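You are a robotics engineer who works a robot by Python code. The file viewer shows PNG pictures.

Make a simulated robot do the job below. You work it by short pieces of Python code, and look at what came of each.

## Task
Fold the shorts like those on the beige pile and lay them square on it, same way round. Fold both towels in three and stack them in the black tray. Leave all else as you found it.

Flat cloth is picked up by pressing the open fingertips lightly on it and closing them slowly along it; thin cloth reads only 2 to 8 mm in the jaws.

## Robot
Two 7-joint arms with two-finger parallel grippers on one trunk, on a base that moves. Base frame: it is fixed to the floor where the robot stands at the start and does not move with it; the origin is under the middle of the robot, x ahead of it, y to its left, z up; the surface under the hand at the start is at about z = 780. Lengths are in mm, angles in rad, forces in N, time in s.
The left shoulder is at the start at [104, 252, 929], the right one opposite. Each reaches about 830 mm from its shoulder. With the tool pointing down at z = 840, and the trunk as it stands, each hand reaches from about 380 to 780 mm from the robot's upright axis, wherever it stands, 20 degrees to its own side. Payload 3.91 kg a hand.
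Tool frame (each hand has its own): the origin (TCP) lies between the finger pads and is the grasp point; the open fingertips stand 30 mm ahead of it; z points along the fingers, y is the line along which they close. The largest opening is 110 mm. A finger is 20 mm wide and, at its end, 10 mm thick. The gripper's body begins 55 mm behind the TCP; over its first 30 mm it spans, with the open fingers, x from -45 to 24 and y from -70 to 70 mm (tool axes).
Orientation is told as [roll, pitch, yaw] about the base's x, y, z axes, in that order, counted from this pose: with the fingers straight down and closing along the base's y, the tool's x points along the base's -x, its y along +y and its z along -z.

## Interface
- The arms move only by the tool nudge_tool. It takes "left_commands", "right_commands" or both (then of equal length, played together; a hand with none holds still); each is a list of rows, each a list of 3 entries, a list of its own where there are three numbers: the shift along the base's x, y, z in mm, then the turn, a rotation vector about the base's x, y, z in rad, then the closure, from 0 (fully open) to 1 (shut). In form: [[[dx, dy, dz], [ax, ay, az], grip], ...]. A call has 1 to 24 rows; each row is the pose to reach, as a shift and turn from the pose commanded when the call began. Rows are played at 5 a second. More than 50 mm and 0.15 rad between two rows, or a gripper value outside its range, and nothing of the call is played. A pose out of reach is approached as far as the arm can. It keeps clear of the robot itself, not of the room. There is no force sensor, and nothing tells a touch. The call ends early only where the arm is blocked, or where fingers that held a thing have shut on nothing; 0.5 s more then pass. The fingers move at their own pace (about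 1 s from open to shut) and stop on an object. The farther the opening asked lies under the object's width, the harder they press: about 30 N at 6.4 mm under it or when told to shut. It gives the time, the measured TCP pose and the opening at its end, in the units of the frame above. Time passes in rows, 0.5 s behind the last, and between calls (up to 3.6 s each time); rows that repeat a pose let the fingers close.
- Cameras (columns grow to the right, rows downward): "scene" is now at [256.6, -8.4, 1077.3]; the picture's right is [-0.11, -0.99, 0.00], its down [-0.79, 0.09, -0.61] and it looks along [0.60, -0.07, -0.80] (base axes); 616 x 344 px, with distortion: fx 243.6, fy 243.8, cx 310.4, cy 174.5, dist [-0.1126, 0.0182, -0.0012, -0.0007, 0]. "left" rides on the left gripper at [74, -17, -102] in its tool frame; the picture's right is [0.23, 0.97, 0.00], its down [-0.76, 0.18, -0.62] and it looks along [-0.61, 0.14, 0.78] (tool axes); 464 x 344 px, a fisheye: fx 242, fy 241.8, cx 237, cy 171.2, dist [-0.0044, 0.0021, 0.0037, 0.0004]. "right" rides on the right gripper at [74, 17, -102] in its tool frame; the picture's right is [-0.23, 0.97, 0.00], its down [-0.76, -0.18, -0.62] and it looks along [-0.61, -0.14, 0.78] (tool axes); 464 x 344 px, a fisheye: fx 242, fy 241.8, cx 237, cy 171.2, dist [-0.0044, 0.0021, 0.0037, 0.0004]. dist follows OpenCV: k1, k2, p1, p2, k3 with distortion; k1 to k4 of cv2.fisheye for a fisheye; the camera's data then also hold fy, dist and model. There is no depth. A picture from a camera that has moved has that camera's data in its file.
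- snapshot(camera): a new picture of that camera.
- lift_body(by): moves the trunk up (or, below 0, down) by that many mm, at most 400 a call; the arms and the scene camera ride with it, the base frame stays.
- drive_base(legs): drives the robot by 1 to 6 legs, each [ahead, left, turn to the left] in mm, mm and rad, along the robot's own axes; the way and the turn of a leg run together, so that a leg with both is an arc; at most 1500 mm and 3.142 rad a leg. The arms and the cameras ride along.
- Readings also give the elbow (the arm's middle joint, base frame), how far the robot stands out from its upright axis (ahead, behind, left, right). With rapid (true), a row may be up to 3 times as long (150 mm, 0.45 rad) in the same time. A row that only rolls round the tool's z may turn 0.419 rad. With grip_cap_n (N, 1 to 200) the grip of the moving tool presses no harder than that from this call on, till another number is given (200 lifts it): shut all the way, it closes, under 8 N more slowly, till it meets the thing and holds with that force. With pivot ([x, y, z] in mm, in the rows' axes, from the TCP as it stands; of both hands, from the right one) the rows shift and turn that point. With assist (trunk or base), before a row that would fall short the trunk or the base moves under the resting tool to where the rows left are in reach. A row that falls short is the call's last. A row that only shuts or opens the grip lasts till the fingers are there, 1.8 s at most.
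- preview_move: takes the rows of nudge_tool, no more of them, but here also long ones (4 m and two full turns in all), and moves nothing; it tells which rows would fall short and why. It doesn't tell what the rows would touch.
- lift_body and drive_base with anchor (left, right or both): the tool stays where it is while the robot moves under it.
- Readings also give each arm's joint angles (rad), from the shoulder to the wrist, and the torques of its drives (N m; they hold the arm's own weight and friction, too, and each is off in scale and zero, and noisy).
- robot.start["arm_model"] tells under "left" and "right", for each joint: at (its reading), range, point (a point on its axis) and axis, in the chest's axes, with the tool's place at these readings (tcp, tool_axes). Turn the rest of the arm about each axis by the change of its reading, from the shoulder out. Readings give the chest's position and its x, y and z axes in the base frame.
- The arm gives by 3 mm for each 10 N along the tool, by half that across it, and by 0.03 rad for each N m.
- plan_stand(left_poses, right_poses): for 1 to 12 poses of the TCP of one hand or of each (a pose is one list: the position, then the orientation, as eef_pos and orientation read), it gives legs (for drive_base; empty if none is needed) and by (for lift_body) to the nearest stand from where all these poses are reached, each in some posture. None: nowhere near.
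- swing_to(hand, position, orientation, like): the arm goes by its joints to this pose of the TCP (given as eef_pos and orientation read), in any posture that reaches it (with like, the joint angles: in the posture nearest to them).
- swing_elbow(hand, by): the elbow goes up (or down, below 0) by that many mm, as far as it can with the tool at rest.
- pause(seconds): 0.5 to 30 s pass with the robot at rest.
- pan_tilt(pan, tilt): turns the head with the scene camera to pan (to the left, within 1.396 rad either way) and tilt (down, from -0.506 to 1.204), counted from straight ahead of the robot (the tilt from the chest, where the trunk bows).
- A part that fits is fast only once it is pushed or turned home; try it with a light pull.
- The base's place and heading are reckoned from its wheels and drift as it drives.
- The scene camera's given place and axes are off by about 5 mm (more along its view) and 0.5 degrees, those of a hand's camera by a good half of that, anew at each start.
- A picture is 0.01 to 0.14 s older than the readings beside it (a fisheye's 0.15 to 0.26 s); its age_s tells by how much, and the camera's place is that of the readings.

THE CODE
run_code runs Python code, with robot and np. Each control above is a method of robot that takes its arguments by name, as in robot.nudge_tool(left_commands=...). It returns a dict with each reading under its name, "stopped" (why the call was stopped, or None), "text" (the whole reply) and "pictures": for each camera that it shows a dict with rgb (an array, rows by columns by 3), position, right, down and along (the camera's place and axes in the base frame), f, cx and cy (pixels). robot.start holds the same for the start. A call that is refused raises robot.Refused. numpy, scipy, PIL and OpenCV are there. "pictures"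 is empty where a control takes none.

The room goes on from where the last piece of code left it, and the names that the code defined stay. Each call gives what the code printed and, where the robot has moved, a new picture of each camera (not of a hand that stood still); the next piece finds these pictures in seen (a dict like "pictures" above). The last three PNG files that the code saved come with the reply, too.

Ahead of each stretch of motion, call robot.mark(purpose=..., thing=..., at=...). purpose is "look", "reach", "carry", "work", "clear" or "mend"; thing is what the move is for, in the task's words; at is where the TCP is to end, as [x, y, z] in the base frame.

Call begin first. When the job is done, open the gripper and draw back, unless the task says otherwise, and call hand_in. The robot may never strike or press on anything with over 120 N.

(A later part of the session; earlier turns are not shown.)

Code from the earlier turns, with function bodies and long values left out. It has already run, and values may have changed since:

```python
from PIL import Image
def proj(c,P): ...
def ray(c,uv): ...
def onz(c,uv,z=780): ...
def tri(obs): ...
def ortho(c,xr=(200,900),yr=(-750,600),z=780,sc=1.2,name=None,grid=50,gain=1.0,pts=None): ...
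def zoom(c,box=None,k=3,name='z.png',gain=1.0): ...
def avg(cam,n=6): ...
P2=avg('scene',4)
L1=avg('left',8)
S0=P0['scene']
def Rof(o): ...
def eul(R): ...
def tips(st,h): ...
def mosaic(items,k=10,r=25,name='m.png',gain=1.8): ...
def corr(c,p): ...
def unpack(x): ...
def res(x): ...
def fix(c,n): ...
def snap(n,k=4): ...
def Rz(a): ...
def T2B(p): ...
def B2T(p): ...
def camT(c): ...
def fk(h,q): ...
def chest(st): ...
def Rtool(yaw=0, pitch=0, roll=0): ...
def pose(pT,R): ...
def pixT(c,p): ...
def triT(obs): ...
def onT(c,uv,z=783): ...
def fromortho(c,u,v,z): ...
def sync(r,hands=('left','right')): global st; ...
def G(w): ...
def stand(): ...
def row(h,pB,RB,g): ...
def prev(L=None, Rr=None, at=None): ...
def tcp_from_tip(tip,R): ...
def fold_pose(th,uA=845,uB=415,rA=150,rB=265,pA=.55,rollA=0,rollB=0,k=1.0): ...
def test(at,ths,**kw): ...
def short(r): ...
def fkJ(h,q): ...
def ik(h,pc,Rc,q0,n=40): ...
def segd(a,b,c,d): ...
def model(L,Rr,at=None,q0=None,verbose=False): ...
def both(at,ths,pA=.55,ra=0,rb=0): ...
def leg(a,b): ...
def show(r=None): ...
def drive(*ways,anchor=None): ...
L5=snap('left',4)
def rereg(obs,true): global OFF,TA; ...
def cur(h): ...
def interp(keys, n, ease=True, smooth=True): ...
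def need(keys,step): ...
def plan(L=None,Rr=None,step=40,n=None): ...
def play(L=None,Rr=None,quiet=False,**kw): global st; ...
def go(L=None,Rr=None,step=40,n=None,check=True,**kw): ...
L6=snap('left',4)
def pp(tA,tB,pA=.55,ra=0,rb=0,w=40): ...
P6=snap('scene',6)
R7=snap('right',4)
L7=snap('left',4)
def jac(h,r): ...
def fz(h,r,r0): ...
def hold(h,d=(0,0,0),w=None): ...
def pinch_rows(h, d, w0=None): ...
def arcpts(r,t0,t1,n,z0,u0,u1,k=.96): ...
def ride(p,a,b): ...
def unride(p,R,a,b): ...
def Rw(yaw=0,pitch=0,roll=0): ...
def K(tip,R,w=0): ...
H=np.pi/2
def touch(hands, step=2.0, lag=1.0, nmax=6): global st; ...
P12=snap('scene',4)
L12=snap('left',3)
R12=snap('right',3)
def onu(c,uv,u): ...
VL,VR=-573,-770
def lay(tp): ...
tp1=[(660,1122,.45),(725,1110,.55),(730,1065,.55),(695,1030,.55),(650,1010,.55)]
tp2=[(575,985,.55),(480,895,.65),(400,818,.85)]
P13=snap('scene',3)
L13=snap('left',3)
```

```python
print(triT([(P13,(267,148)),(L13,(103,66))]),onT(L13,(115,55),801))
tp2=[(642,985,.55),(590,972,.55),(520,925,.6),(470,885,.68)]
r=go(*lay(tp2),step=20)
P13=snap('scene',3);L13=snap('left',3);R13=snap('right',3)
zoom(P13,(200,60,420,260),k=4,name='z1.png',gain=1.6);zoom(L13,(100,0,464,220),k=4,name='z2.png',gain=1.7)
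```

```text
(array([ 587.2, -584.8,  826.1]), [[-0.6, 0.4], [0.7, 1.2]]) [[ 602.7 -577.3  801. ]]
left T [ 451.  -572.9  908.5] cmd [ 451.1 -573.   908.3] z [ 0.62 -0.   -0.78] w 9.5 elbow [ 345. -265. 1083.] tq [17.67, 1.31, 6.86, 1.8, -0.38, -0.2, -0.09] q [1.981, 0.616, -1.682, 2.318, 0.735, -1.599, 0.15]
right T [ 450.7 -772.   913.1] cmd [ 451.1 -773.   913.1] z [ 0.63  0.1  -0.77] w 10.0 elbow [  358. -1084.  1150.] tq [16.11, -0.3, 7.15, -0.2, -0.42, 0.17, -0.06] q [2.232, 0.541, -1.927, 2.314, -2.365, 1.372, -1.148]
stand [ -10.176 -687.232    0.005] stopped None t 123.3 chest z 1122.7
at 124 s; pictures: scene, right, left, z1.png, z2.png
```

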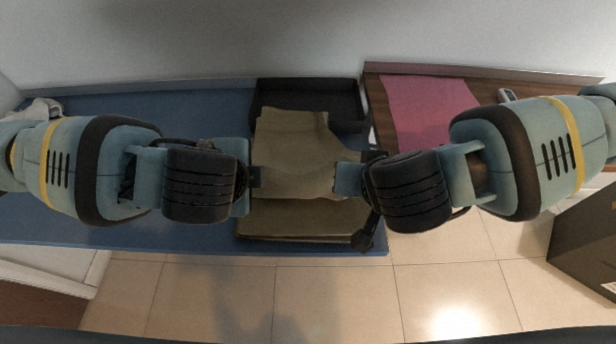

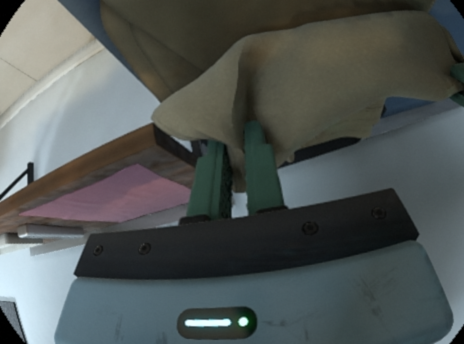

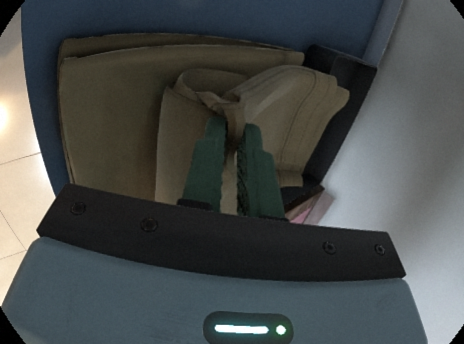

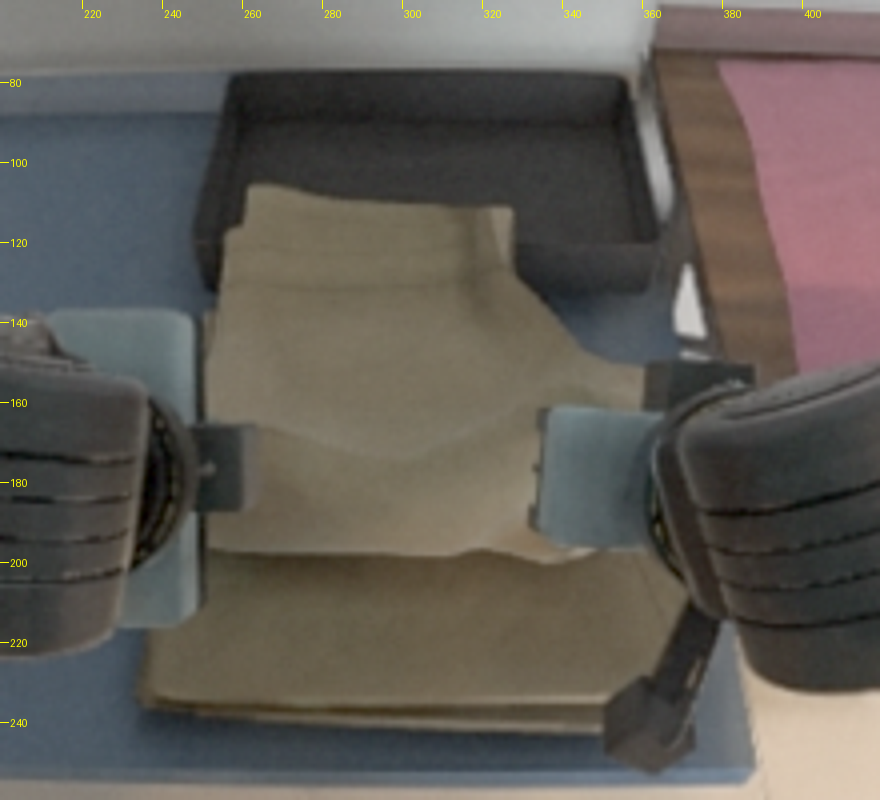

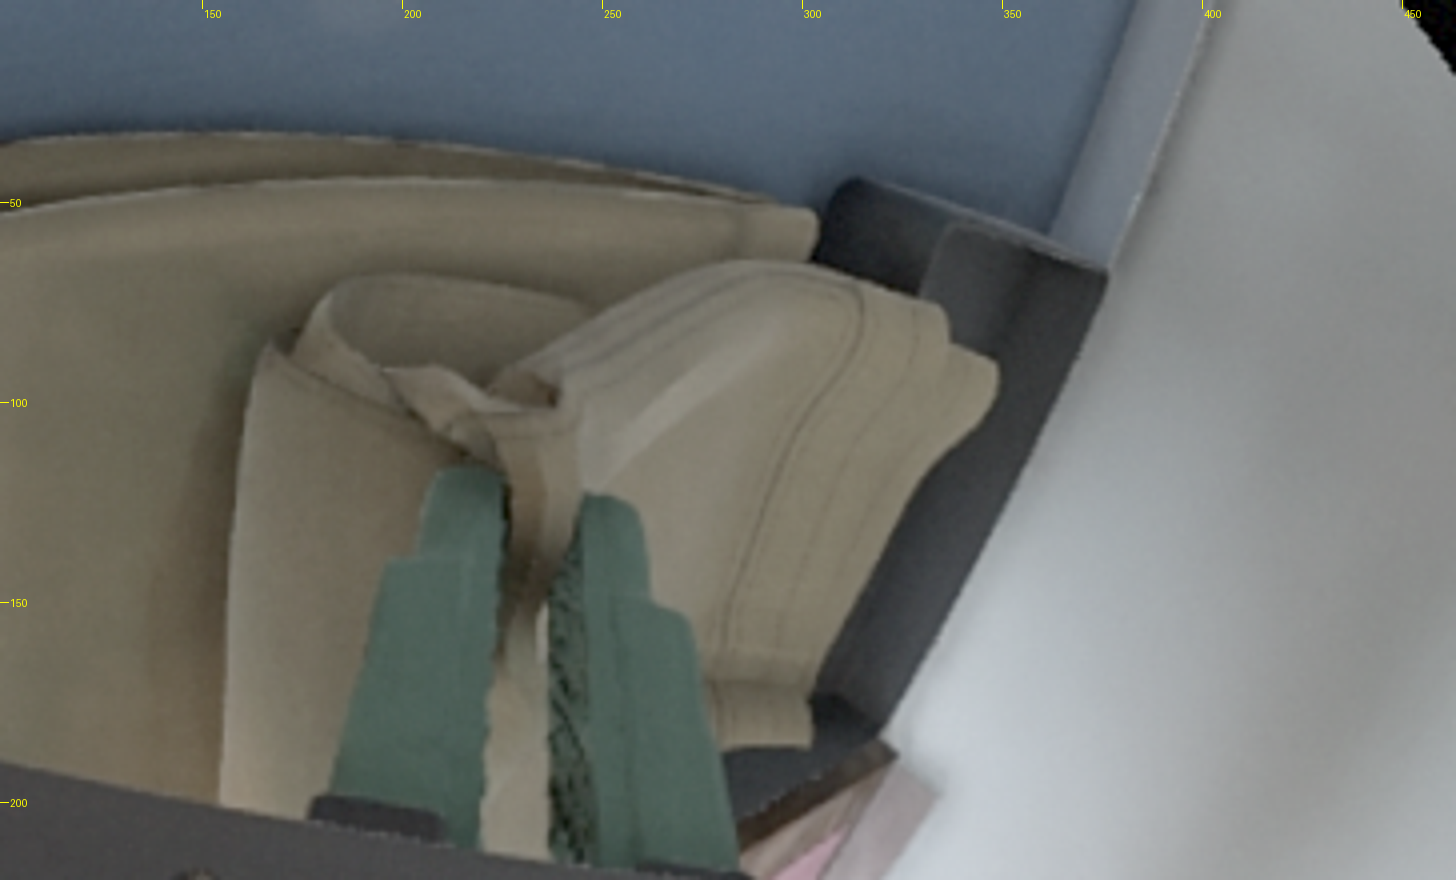

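```python
VL,VR=-570,-769
r=go(*lay([(425,845,.78),(400,820,.85)]),step=16)
P13=snap('scene',3);L13=snap('left',3);R13=snap('right',3)
zoom(L13,(60,0,464,230),k=4,name='z2.png',gain=1.7);zoom(R13,(40,0,464,230),k=4,name='z1.png',gain=1.9)
ortho(camT(P13),xr=(340,760),yr=(-900,-480),z=815,name='o2.png',gain=1.6,sc=2.4);
```

```text
left T [ 377.5 -570.   841. ] cmd [ 377.5 -570.   839.8] z [ 0.75 -0.   -0.66] w 9.5 elbow [ 343. -285. 1020.] tq [14.21, 2.01, 5.17, 3.99, 0.14, -0.26, -0.08] q [1.803, 0.541, -1.96, 2.48, 0.232, -1.812, 0.393]
right T [ 377.6 -771.3  846. ] cmd [ 377.5 -771.6  844.6] z [ 0.75  0.09 -0.65] w 10.0 elbow [  377. -1039.  1078.] tq [13.07, -0.64, 4.69, 2.88, 0.11, 0.06, -0.02] q [2.021, 0.386, -2.14, 2.464, -2.824, 1.712, -0.836]
stand [ -10.176 -687.232    0.005] stopped None t 125.6 chest z 1120.9
at 126 s; pictures: scene, right, left, z2.png, z1.png, o2.png
```

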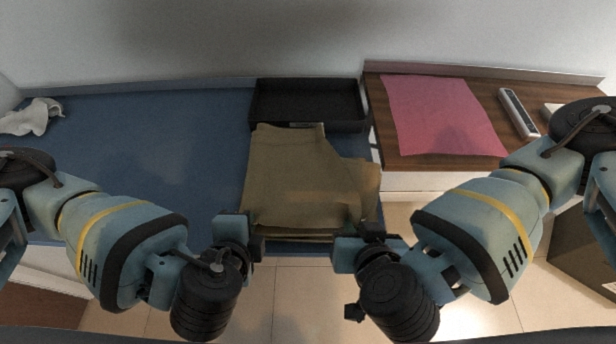

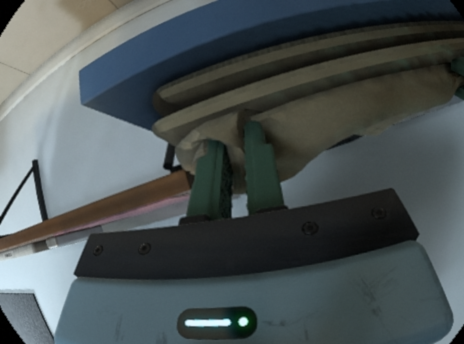

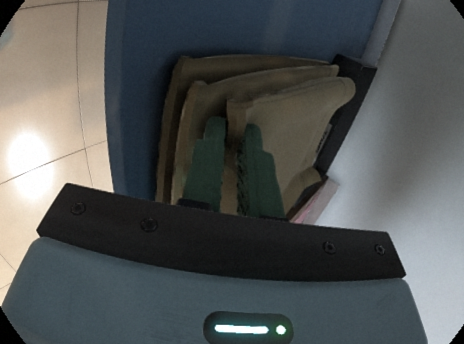

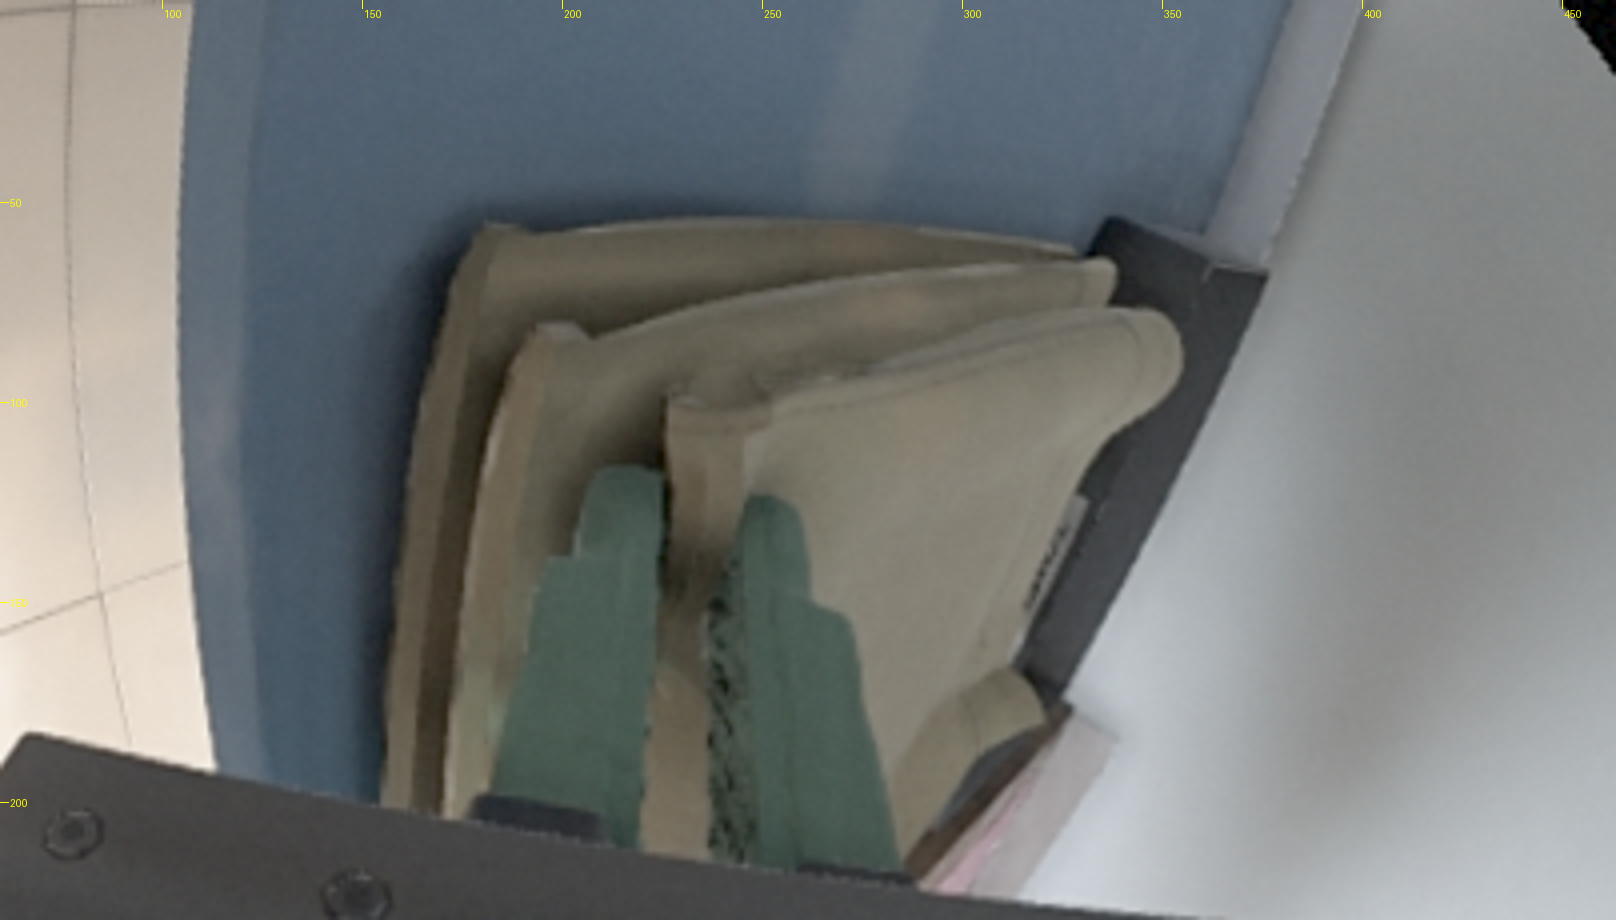

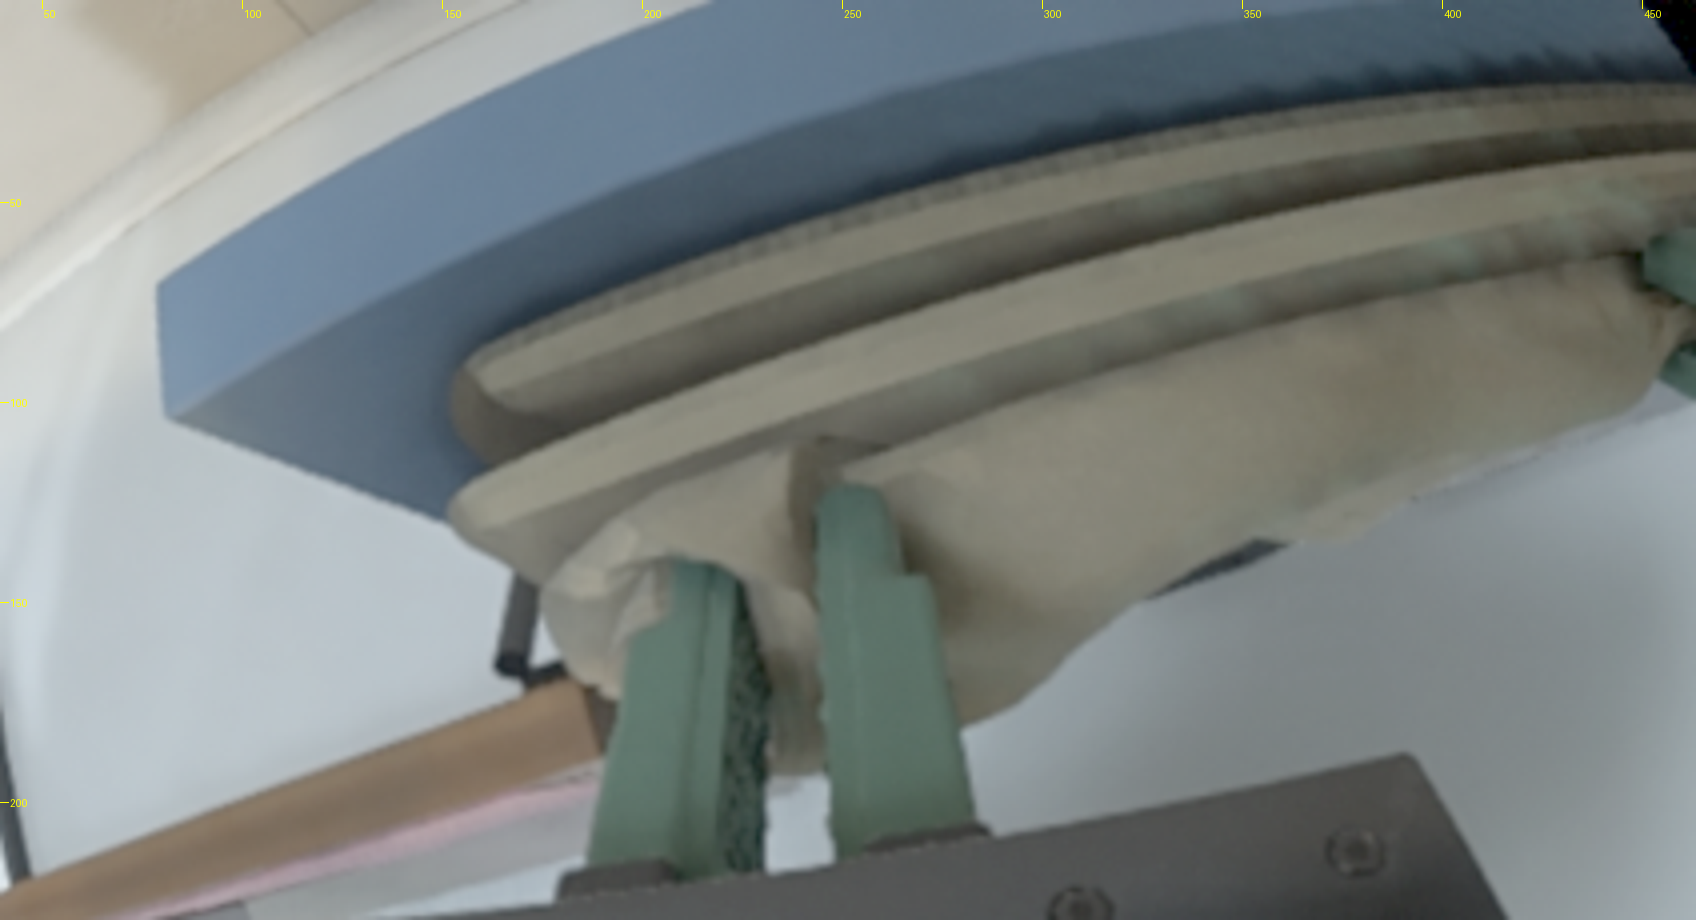

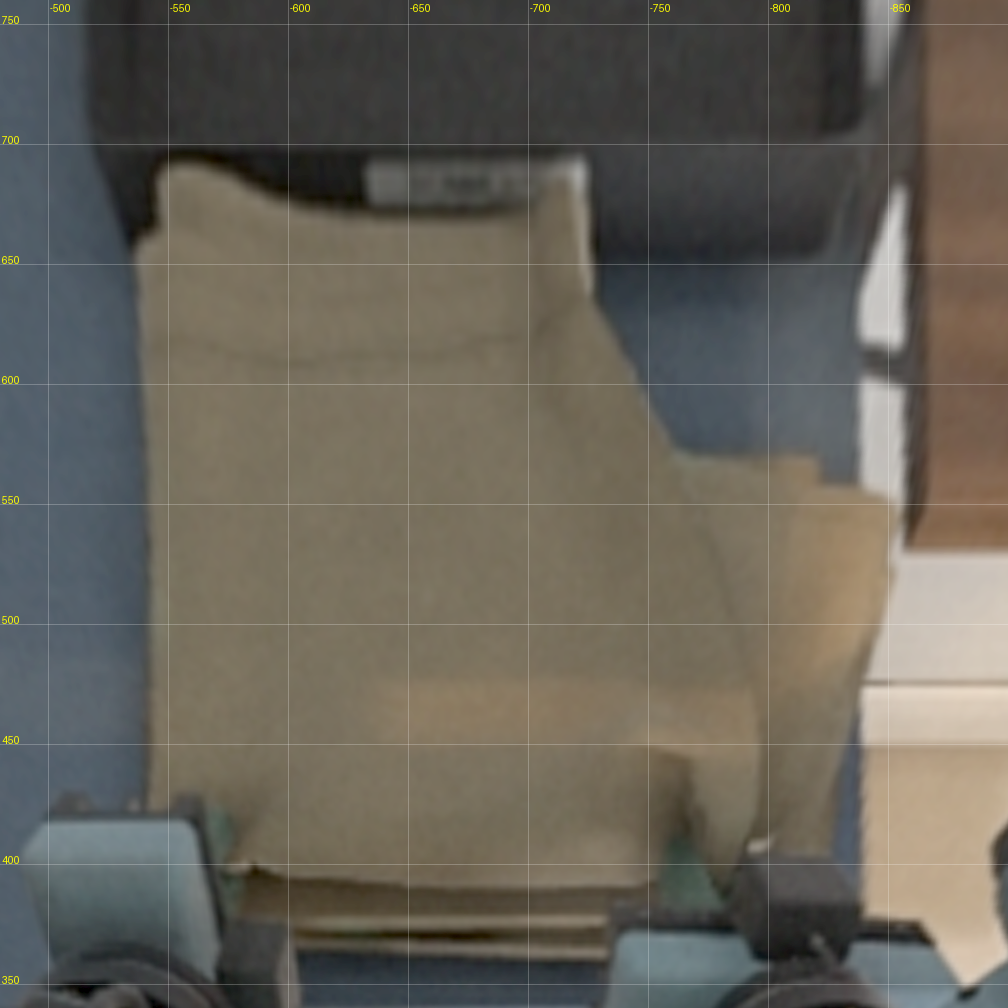

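```python
def KL(u,z,p,w,dv=0): return K([u,VL+dv,z],Rw(-H,p),w)
def KR(u,z,p,w,dv=0): return K([u,VR+dv,z+5],Rw(0,p,.13),w)
Lr=[KL(394,820,.81,0),KL(388,820,.77,0),KL(391,823,.77,18),KL(393,825,.77,26),KL(386,832,.73,26),KL(376,843,.64,26),KL(368,860,.54,26),KL(366,885,.42,30),KL(375,910,.3,36)]
Rr=[KR(394,820,.81,0),KR(388,820,.77,0),KR(388,821,.77,24,-7),KR(388,822,.77,40,-15),KR(381,829,.73,46,-18),KR(371,841,.64,46,-18),KR(364,858,.54,46,-18),KR(364,883,.42,46,-18),KR(375,910,.3,46,-18)]
m=short(prev(Lr,Rr));print(m)
if m=='ok':
    robot.mark(purpose="carry",thing="shorts",at=list(T2B(Lr[1][0])))
    play(Lr[:2],Rr[:2],quiet=True)
    robot.mark(purpose="clear",thing="shorts",at=list(T2B(Lr[-1][0])))
    play(Lr[2:],Rr[2:])
    P13=snap('scene',6);L13=snap('left',3);R13=snap('right',3)
    ortho(camT(P13),xr=(340,760),yr=(-900,-480),z=815,name='o2.png',gain=1.6,sc=2.4)
    zoom(L13,(60,0,464,230),k=4,name='z2.png',gain=1.7);zoom(R13,(40,0,464,230),k=4,name='z1.png',gain=1.9)
```

```text
l:row 6, 7, 8 (row 6: joint 4 at its end (1 is at the shoulder) | r:row 5, 6, 7, 8, 9 (row 5: joint 4 at its end (1 is at the shoulder)
at 126 s; pictures: scene
```

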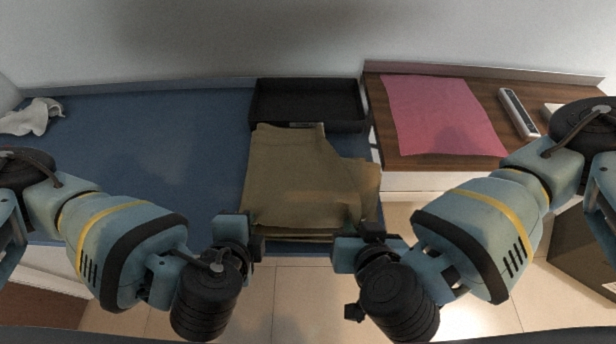

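```python
Lr=[KL(394,820,.81,0),KL(388,820,.76,0),KL(391,823,.75,18),KL(393,825,.72,26),KL(385,831,.60,26),KL(375,841,.47,26),KL(368,858,.36,26),KL(367,885,.27,30),KL(378,912,.2,36)]
Rr=[KR(394,820,.81,0),KR(388,820,.75,0),KR(388,821,.73,24,-7),KR(388,822,.68,40,-15),KR(381,829,.56,46,-18),KR(372,841,.44,46,-18),KR(366,858,.33,46,-18),KR(366,883,.25,46,-18),KR(378,912,.2,46,-18)]
m=short(prev(Lr,Rr));print(m)
if m=='ok':
    robot.mark(purpose="carry",thing="shorts",at=list(T2B(Lr[1][0])))
    play(Lr[:2],Rr[:2],quiet=True)
    robot.mark(purpose="clear",thing="shorts",at=list(T2B(Lr[-1][0])))
    play(Lr[2:],Rr[2:])
    P13=snap('scene',6);L13=snap('left',3);R13=snap('right',3)
    ortho(camT(P13),xr=(340,760),yr=(-900,-480),z=815,name='o2.png',gain=1.6,sc=2.4)
    zoom(L13,(60,0,464,230),k=4,name='z2.png',gain=1.7);zoom(R13,(40,0,464,230),k=4,name='z1.png',gain=1.9)
```

```text
ok
left T [ 371.6 -569.7  941.8] cmd [ 372.  -570.   941.4] z [ 0.2  -0.   -0.98] w 35.5 elbow [ 344. -262. 1098.] tq [15.86, 1.16, 6.63, 1.06, -0.11, -0.02, -0.05] q [2.016, 0.625, -1.45, 2.332, 1.398, -1.688, 0.11]
right T [ 372.  -790.7  946.7] cmd [ 372.  -790.8  946.2] z [ 0.2   0.13 -0.97] w 46.2 elbow [  332. -1119.  1182.] tq [14.16, -0.9, 6.57, -1.03, -0.15, 0.05, 0.0] q [2.351, 0.665, -1.782, 2.356, -1.663, 1.286, -1.412]
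stand [ -10.176 -687.232    0.005] stopped None t 128.5 chest z 1121.3
at 129 s; pictures: scene, right, left, o2.png, z2.png, z1.png
```

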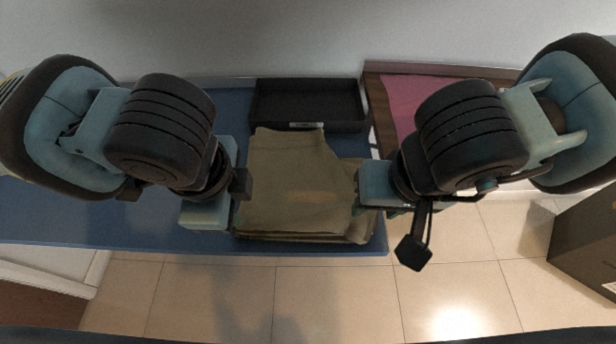

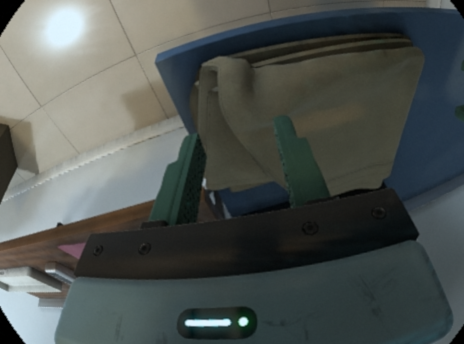

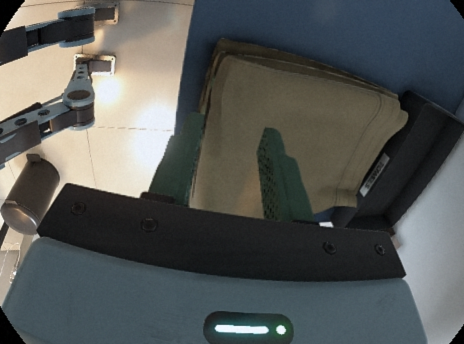

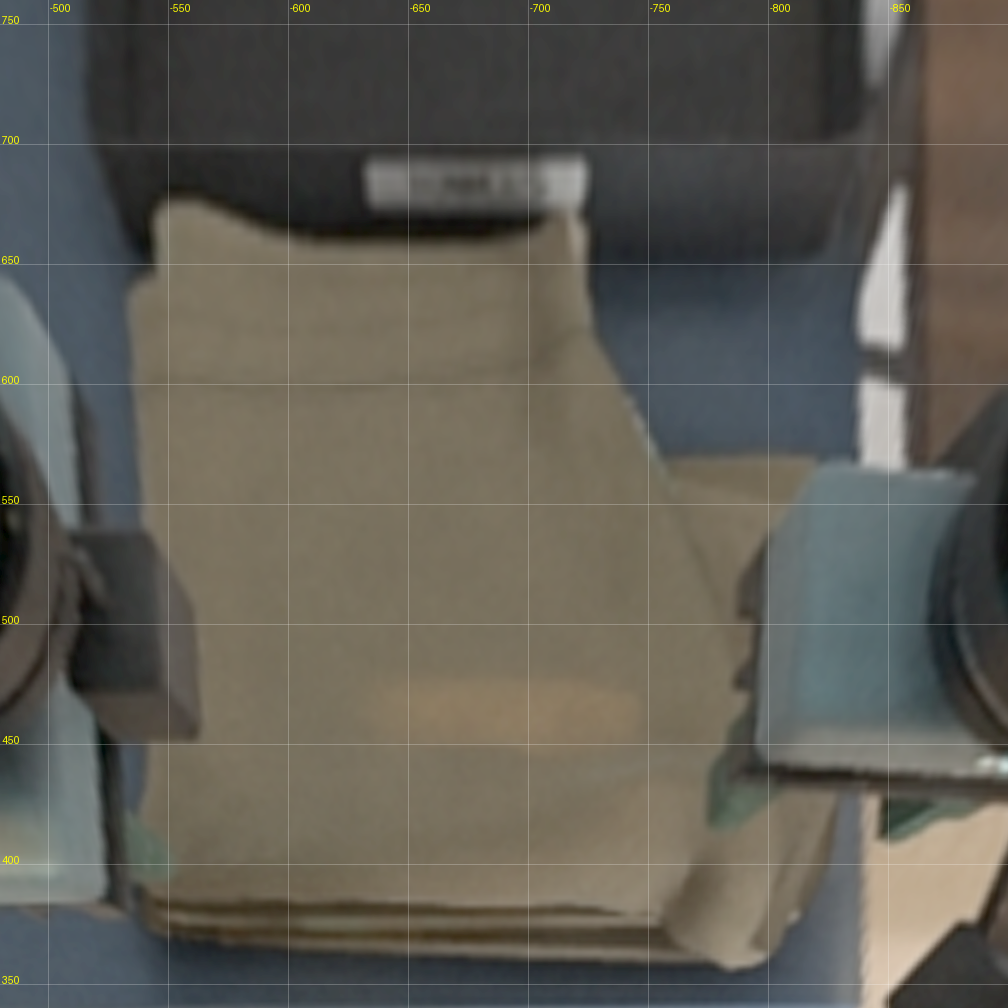

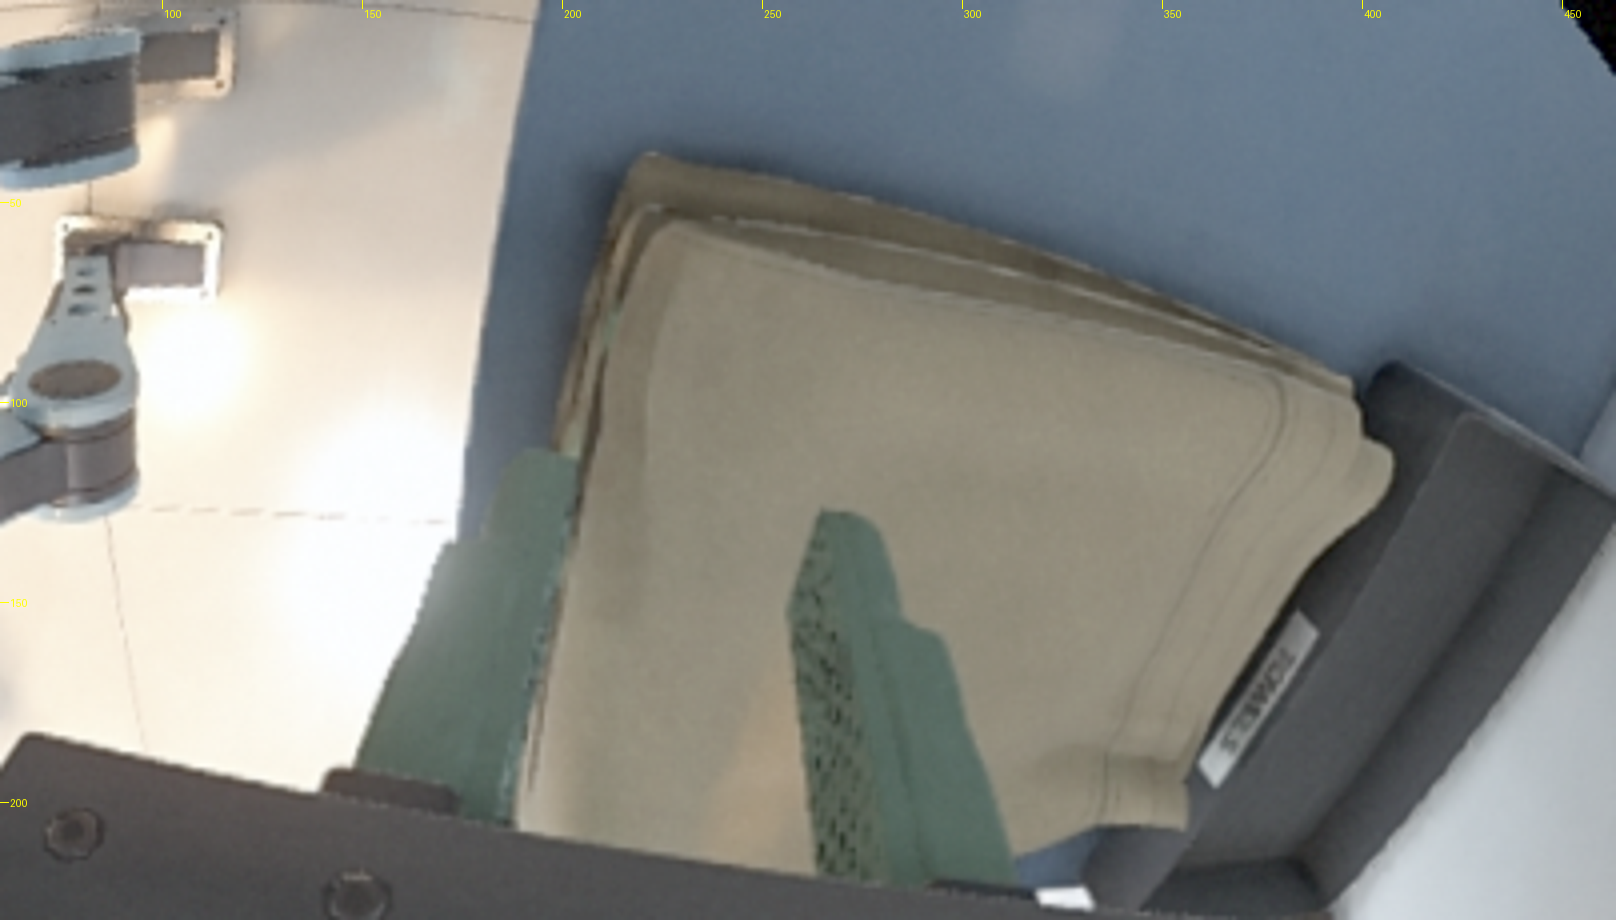

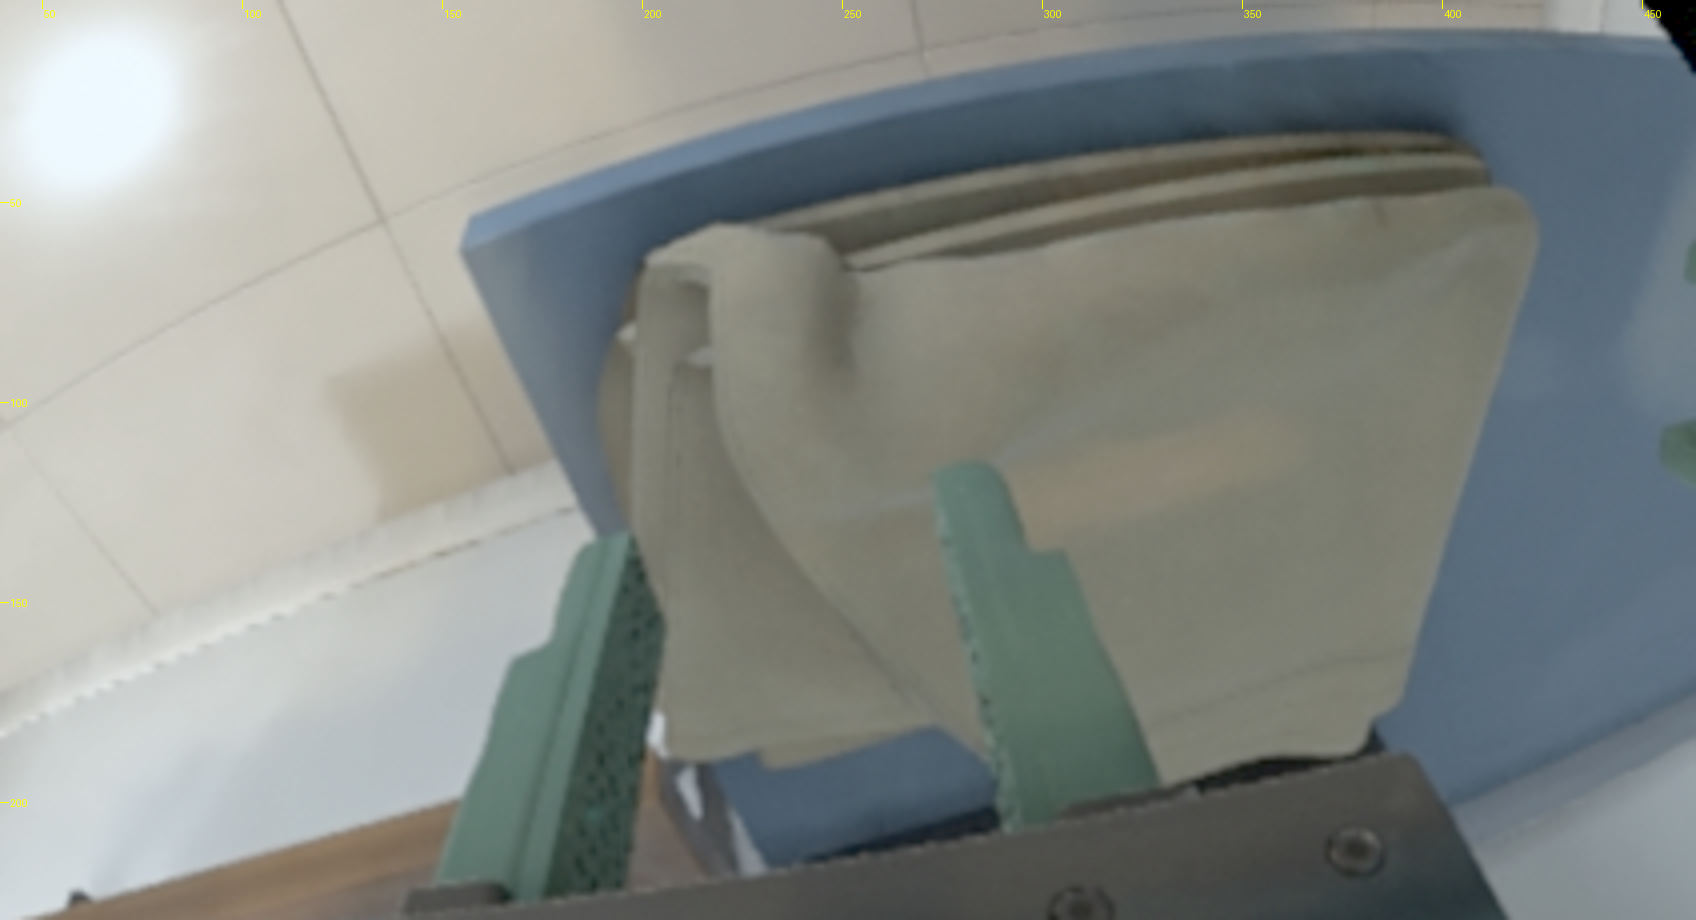

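```python
print(triT([(R13,(220,56)),(P13,pixT(P13,[357,-787,815]))]))
print(triT([(R13,(217,68)),(P13,pixT(P13,[372,-795,815]))]))
print(triT([(R13,(253,67)),(P13,pixT(P13,[379,-755,815]))]))
print(triT([(R13,(420,50)),(P13,pixT(P13,[388,-545,815])),(L13,(225,56))]))
print(triT([(L13,(406,116)),(P13,pixT(P13,[677,-555,815])),(R13,(378,187))]))
print(triT([(L13,(355,206)),(P13,pixT(P13,[672,-720,815]))]))
zoom(P13,(300,170,400,260),k=10,name='z1.png',gain=1.8)
ortho(camT(R13),xr=(330,600),yr=(-880,-680),z=825,name='o1.png',gain=1.7,sc=4,grid=20);
```

```text
(array([ 350.1, -781.8,  840.9]), [[-0.4, -2.5], [0.1, -1.2]])
(array([ 359.5, -787.3,  847.3]), [[0.0, 0.1], [-0.0, 0.0]])
(array([ 378.3, -754.6,  821.3]), [[-0.0, -1.8], [0.2, -0.9]])
(array([ 385.7, -545.5,  824.5]), [[-0.6, -4.7], [-1.1, -0.9], [4.0, 3.6]])
(array([ 662.7, -557.3,  824.5]), [[4.3, 3.5], [-0.4, 1.1], [-1.0, -2.7]])
(array([ 636.7, -718.7,  844.6]), [[1.7, 0.5], [0.3, 1.2]])
at 129 s; pictures: z1.png, o1.png
```

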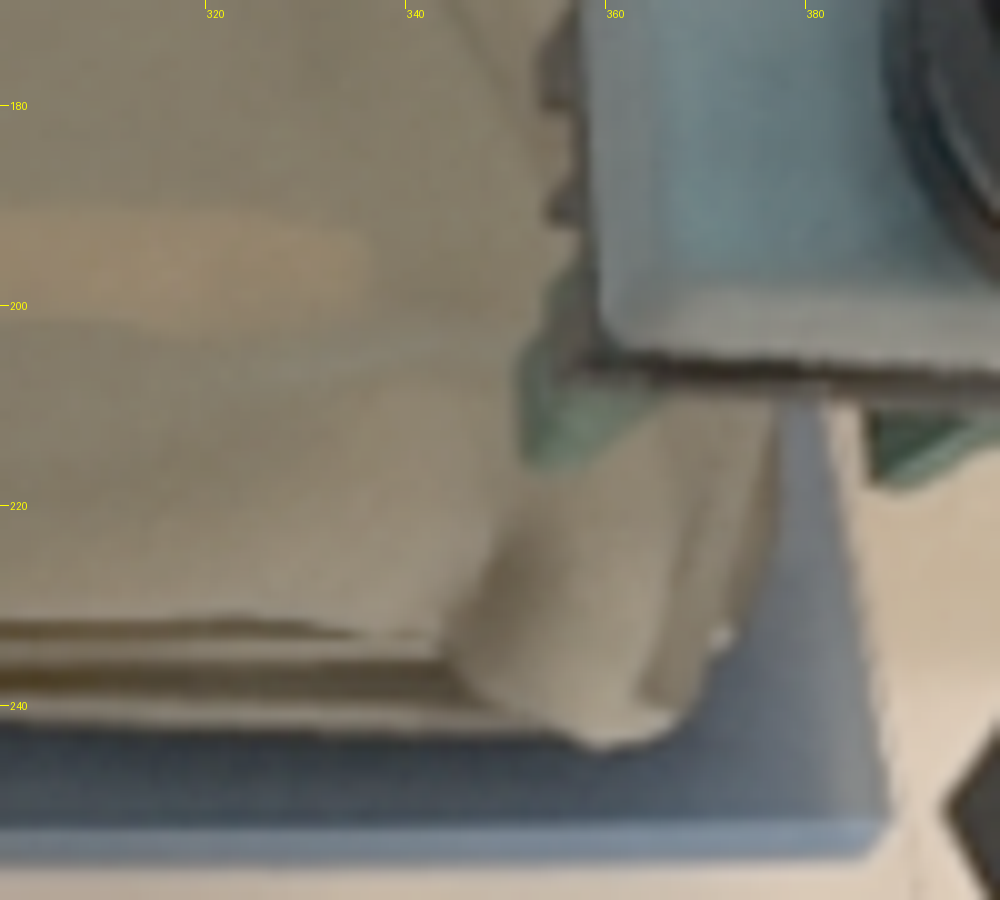

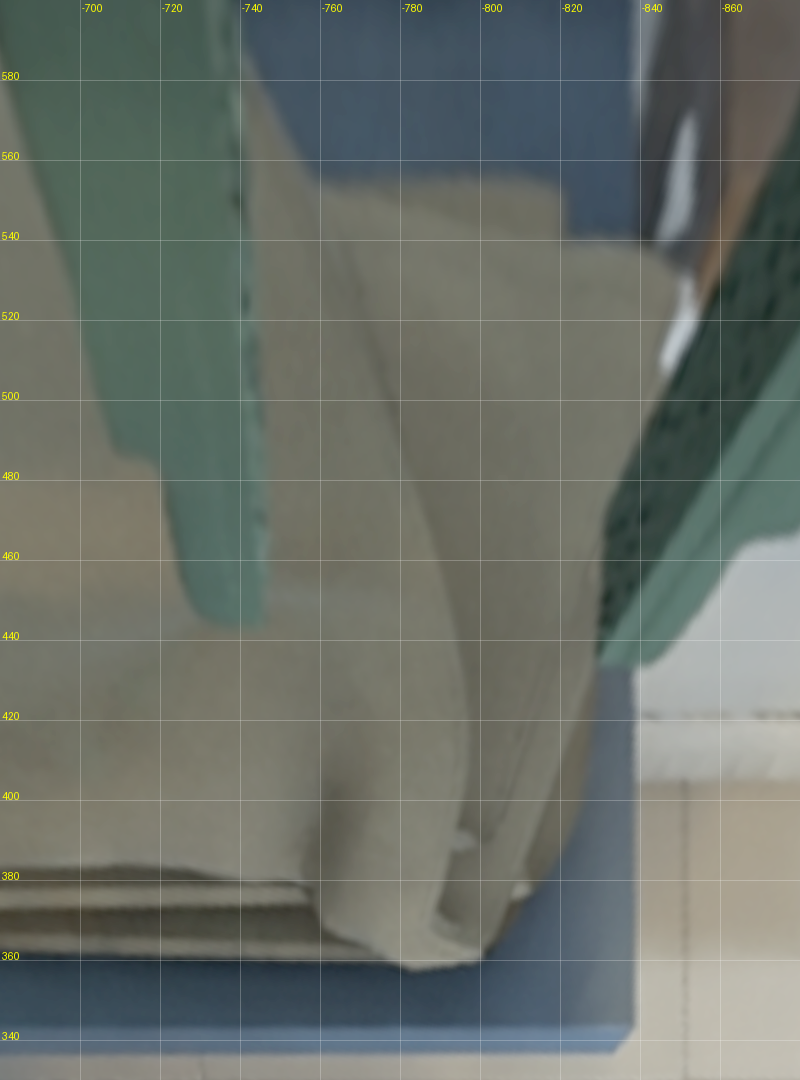

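```python
robot.mark(purpose="work",thing="shorts",at=list(T2B([384,-815,852])))
R0_=Rw(0,.1,0)
Rk=[K([384,-748,870],R0_,16),K([384,-742,832],R0_,14),K([384,-765,823],R0_,14),K([386,-812,820],R0_,14),K([388,-828,845],R0_,14),K([400,-835,915],R0_,30)]
r=go(None,Rk,step=22)
R13=snap('right',3);P13=snap('scene',6)
zoom(R13,(140,0,464,230),k=4,name='z1.png',gain=1.9);ortho(camT(P13),xr=(330,760),yr=(-900,-480),z=815,name='o2.png',gain=1.6,sc=2.4);
```

```text
left T [ 371.6 -569.6  941.9] cmd [ 372.  -570.   941.4] z [ 0.2  -0.   -0.98] w 35.5 elbow [ 344. -262. 1099.] tq [15.93, 1.05, 7.0, 0.51, 0.03, 0.0, -0.06] q [2.012, 0.625, -1.452, 2.332, 1.395, -1.688, 0.11]
right T [ 397.2 -834.8  945.8] cmd [ 397.  -835.   944.9] z [ 0.1   0.   -0.99] w 30.4 elbow [  320. -1134.  1188.] tq [14.79, -0.97, 7.02, -1.54, 0.03, 0.14, -0.08] q [2.386, 0.717, -1.838, 2.236, -1.524, 1.37, -1.646]
stand [ -10.176 -687.232    0.005] stopped None t 132.1 chest z 1122.4
at 132 s; pictures: scene, right, z1.png, o2.png
```

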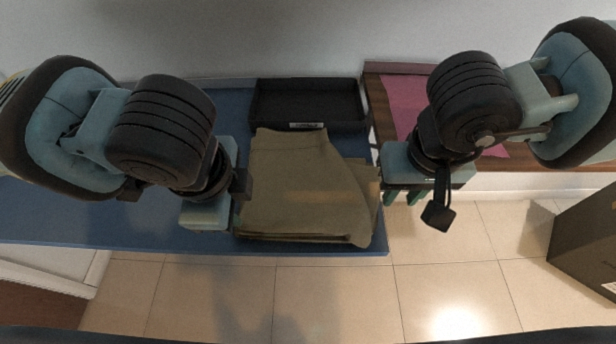

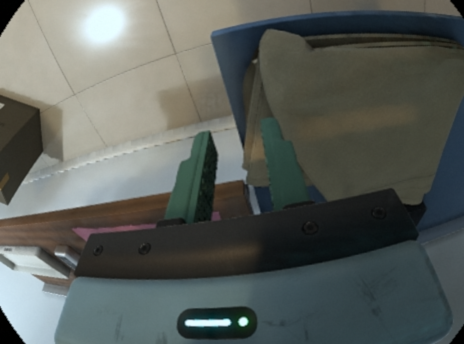

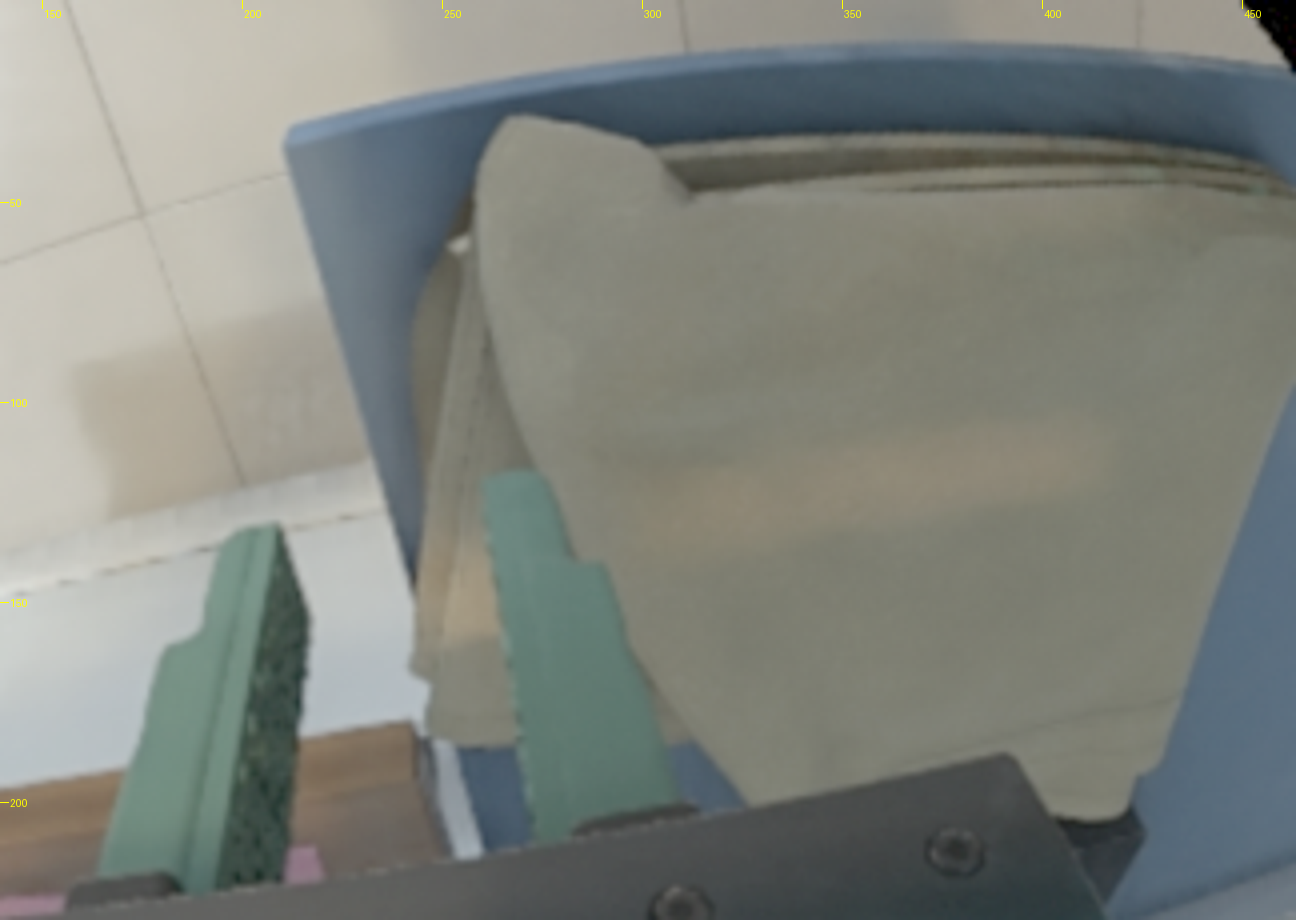

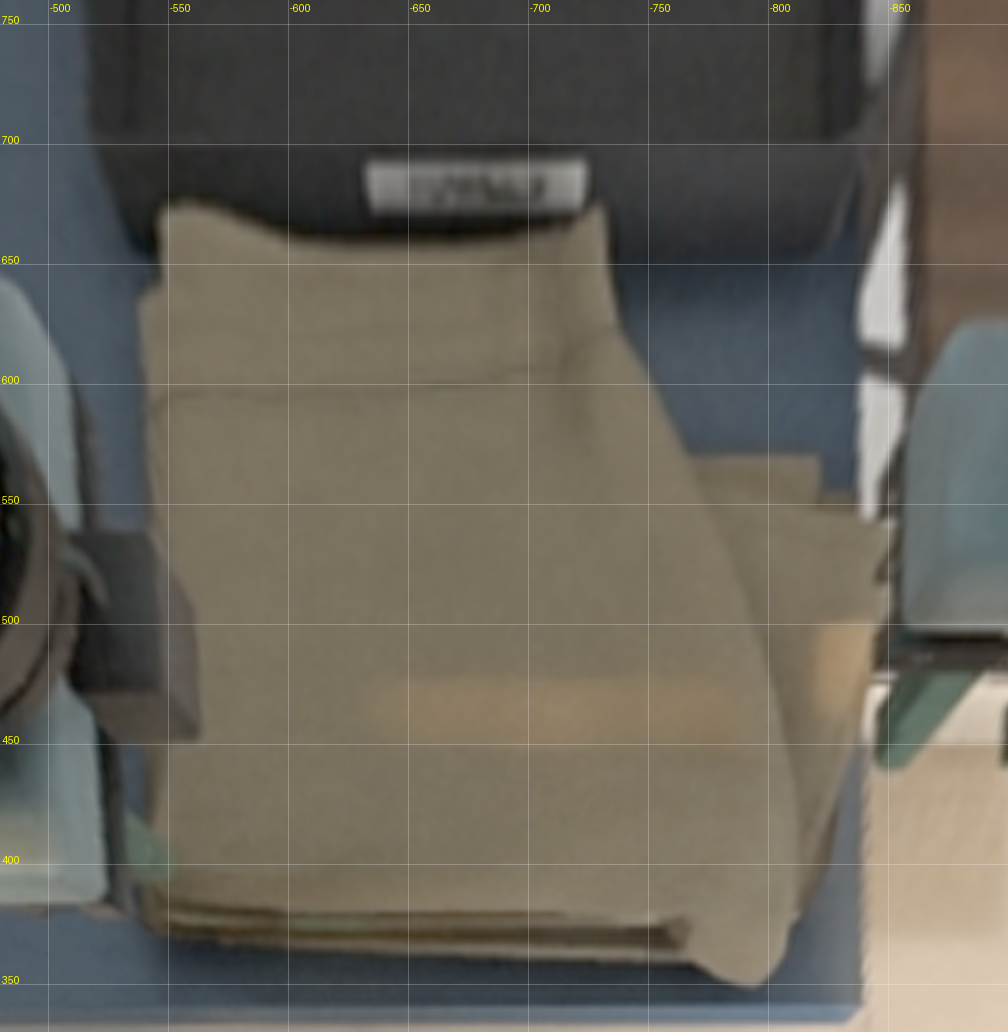

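```python
def crop(c,box,k,gain=1.5):
    o=c['rgb'][box[1]:box[3],box[0]:box[2]];o=np.clip(255*(o/255.)**(1/gain),0,255).astype(np.uint8)
    return Image.fromarray(o).resize((o.shape[1]*k,o.shape[0]*k),Image.BICUBIC)
def sheet(ims,name,W=1900):
    x=y=hh=0;pos=[]
    for I in ims:
        if x+I.width>W: x=0;y+=hh;hh=0
        pos.append((x,y));x+=I.width;hh=max(hh,I.height)
    S=Image.new('RGB',(W,y+hh))
    for I,p in zip(ims,pos): S.paste(I,p)
    S.save(name)
sheet([crop(L5,(245,0,435,160),5),crop(L6,(275,25,440,235),4),crop(L7,(245,80,405,235),5),crop(P2,(55,0,195,115),7)],'z1.png')
sheet([crop(L1,(230,95,435,230),5,1.2),crop(L5,(110,100,330,225),4,1.2),crop(R7,(365,65,464,185),6),crop(P6,(165,78,270,145),9),crop(S0,(0,60,160,150),5)],'z2.png')
```

```text
at 132 s; pictures: z1.png, z2.png
```

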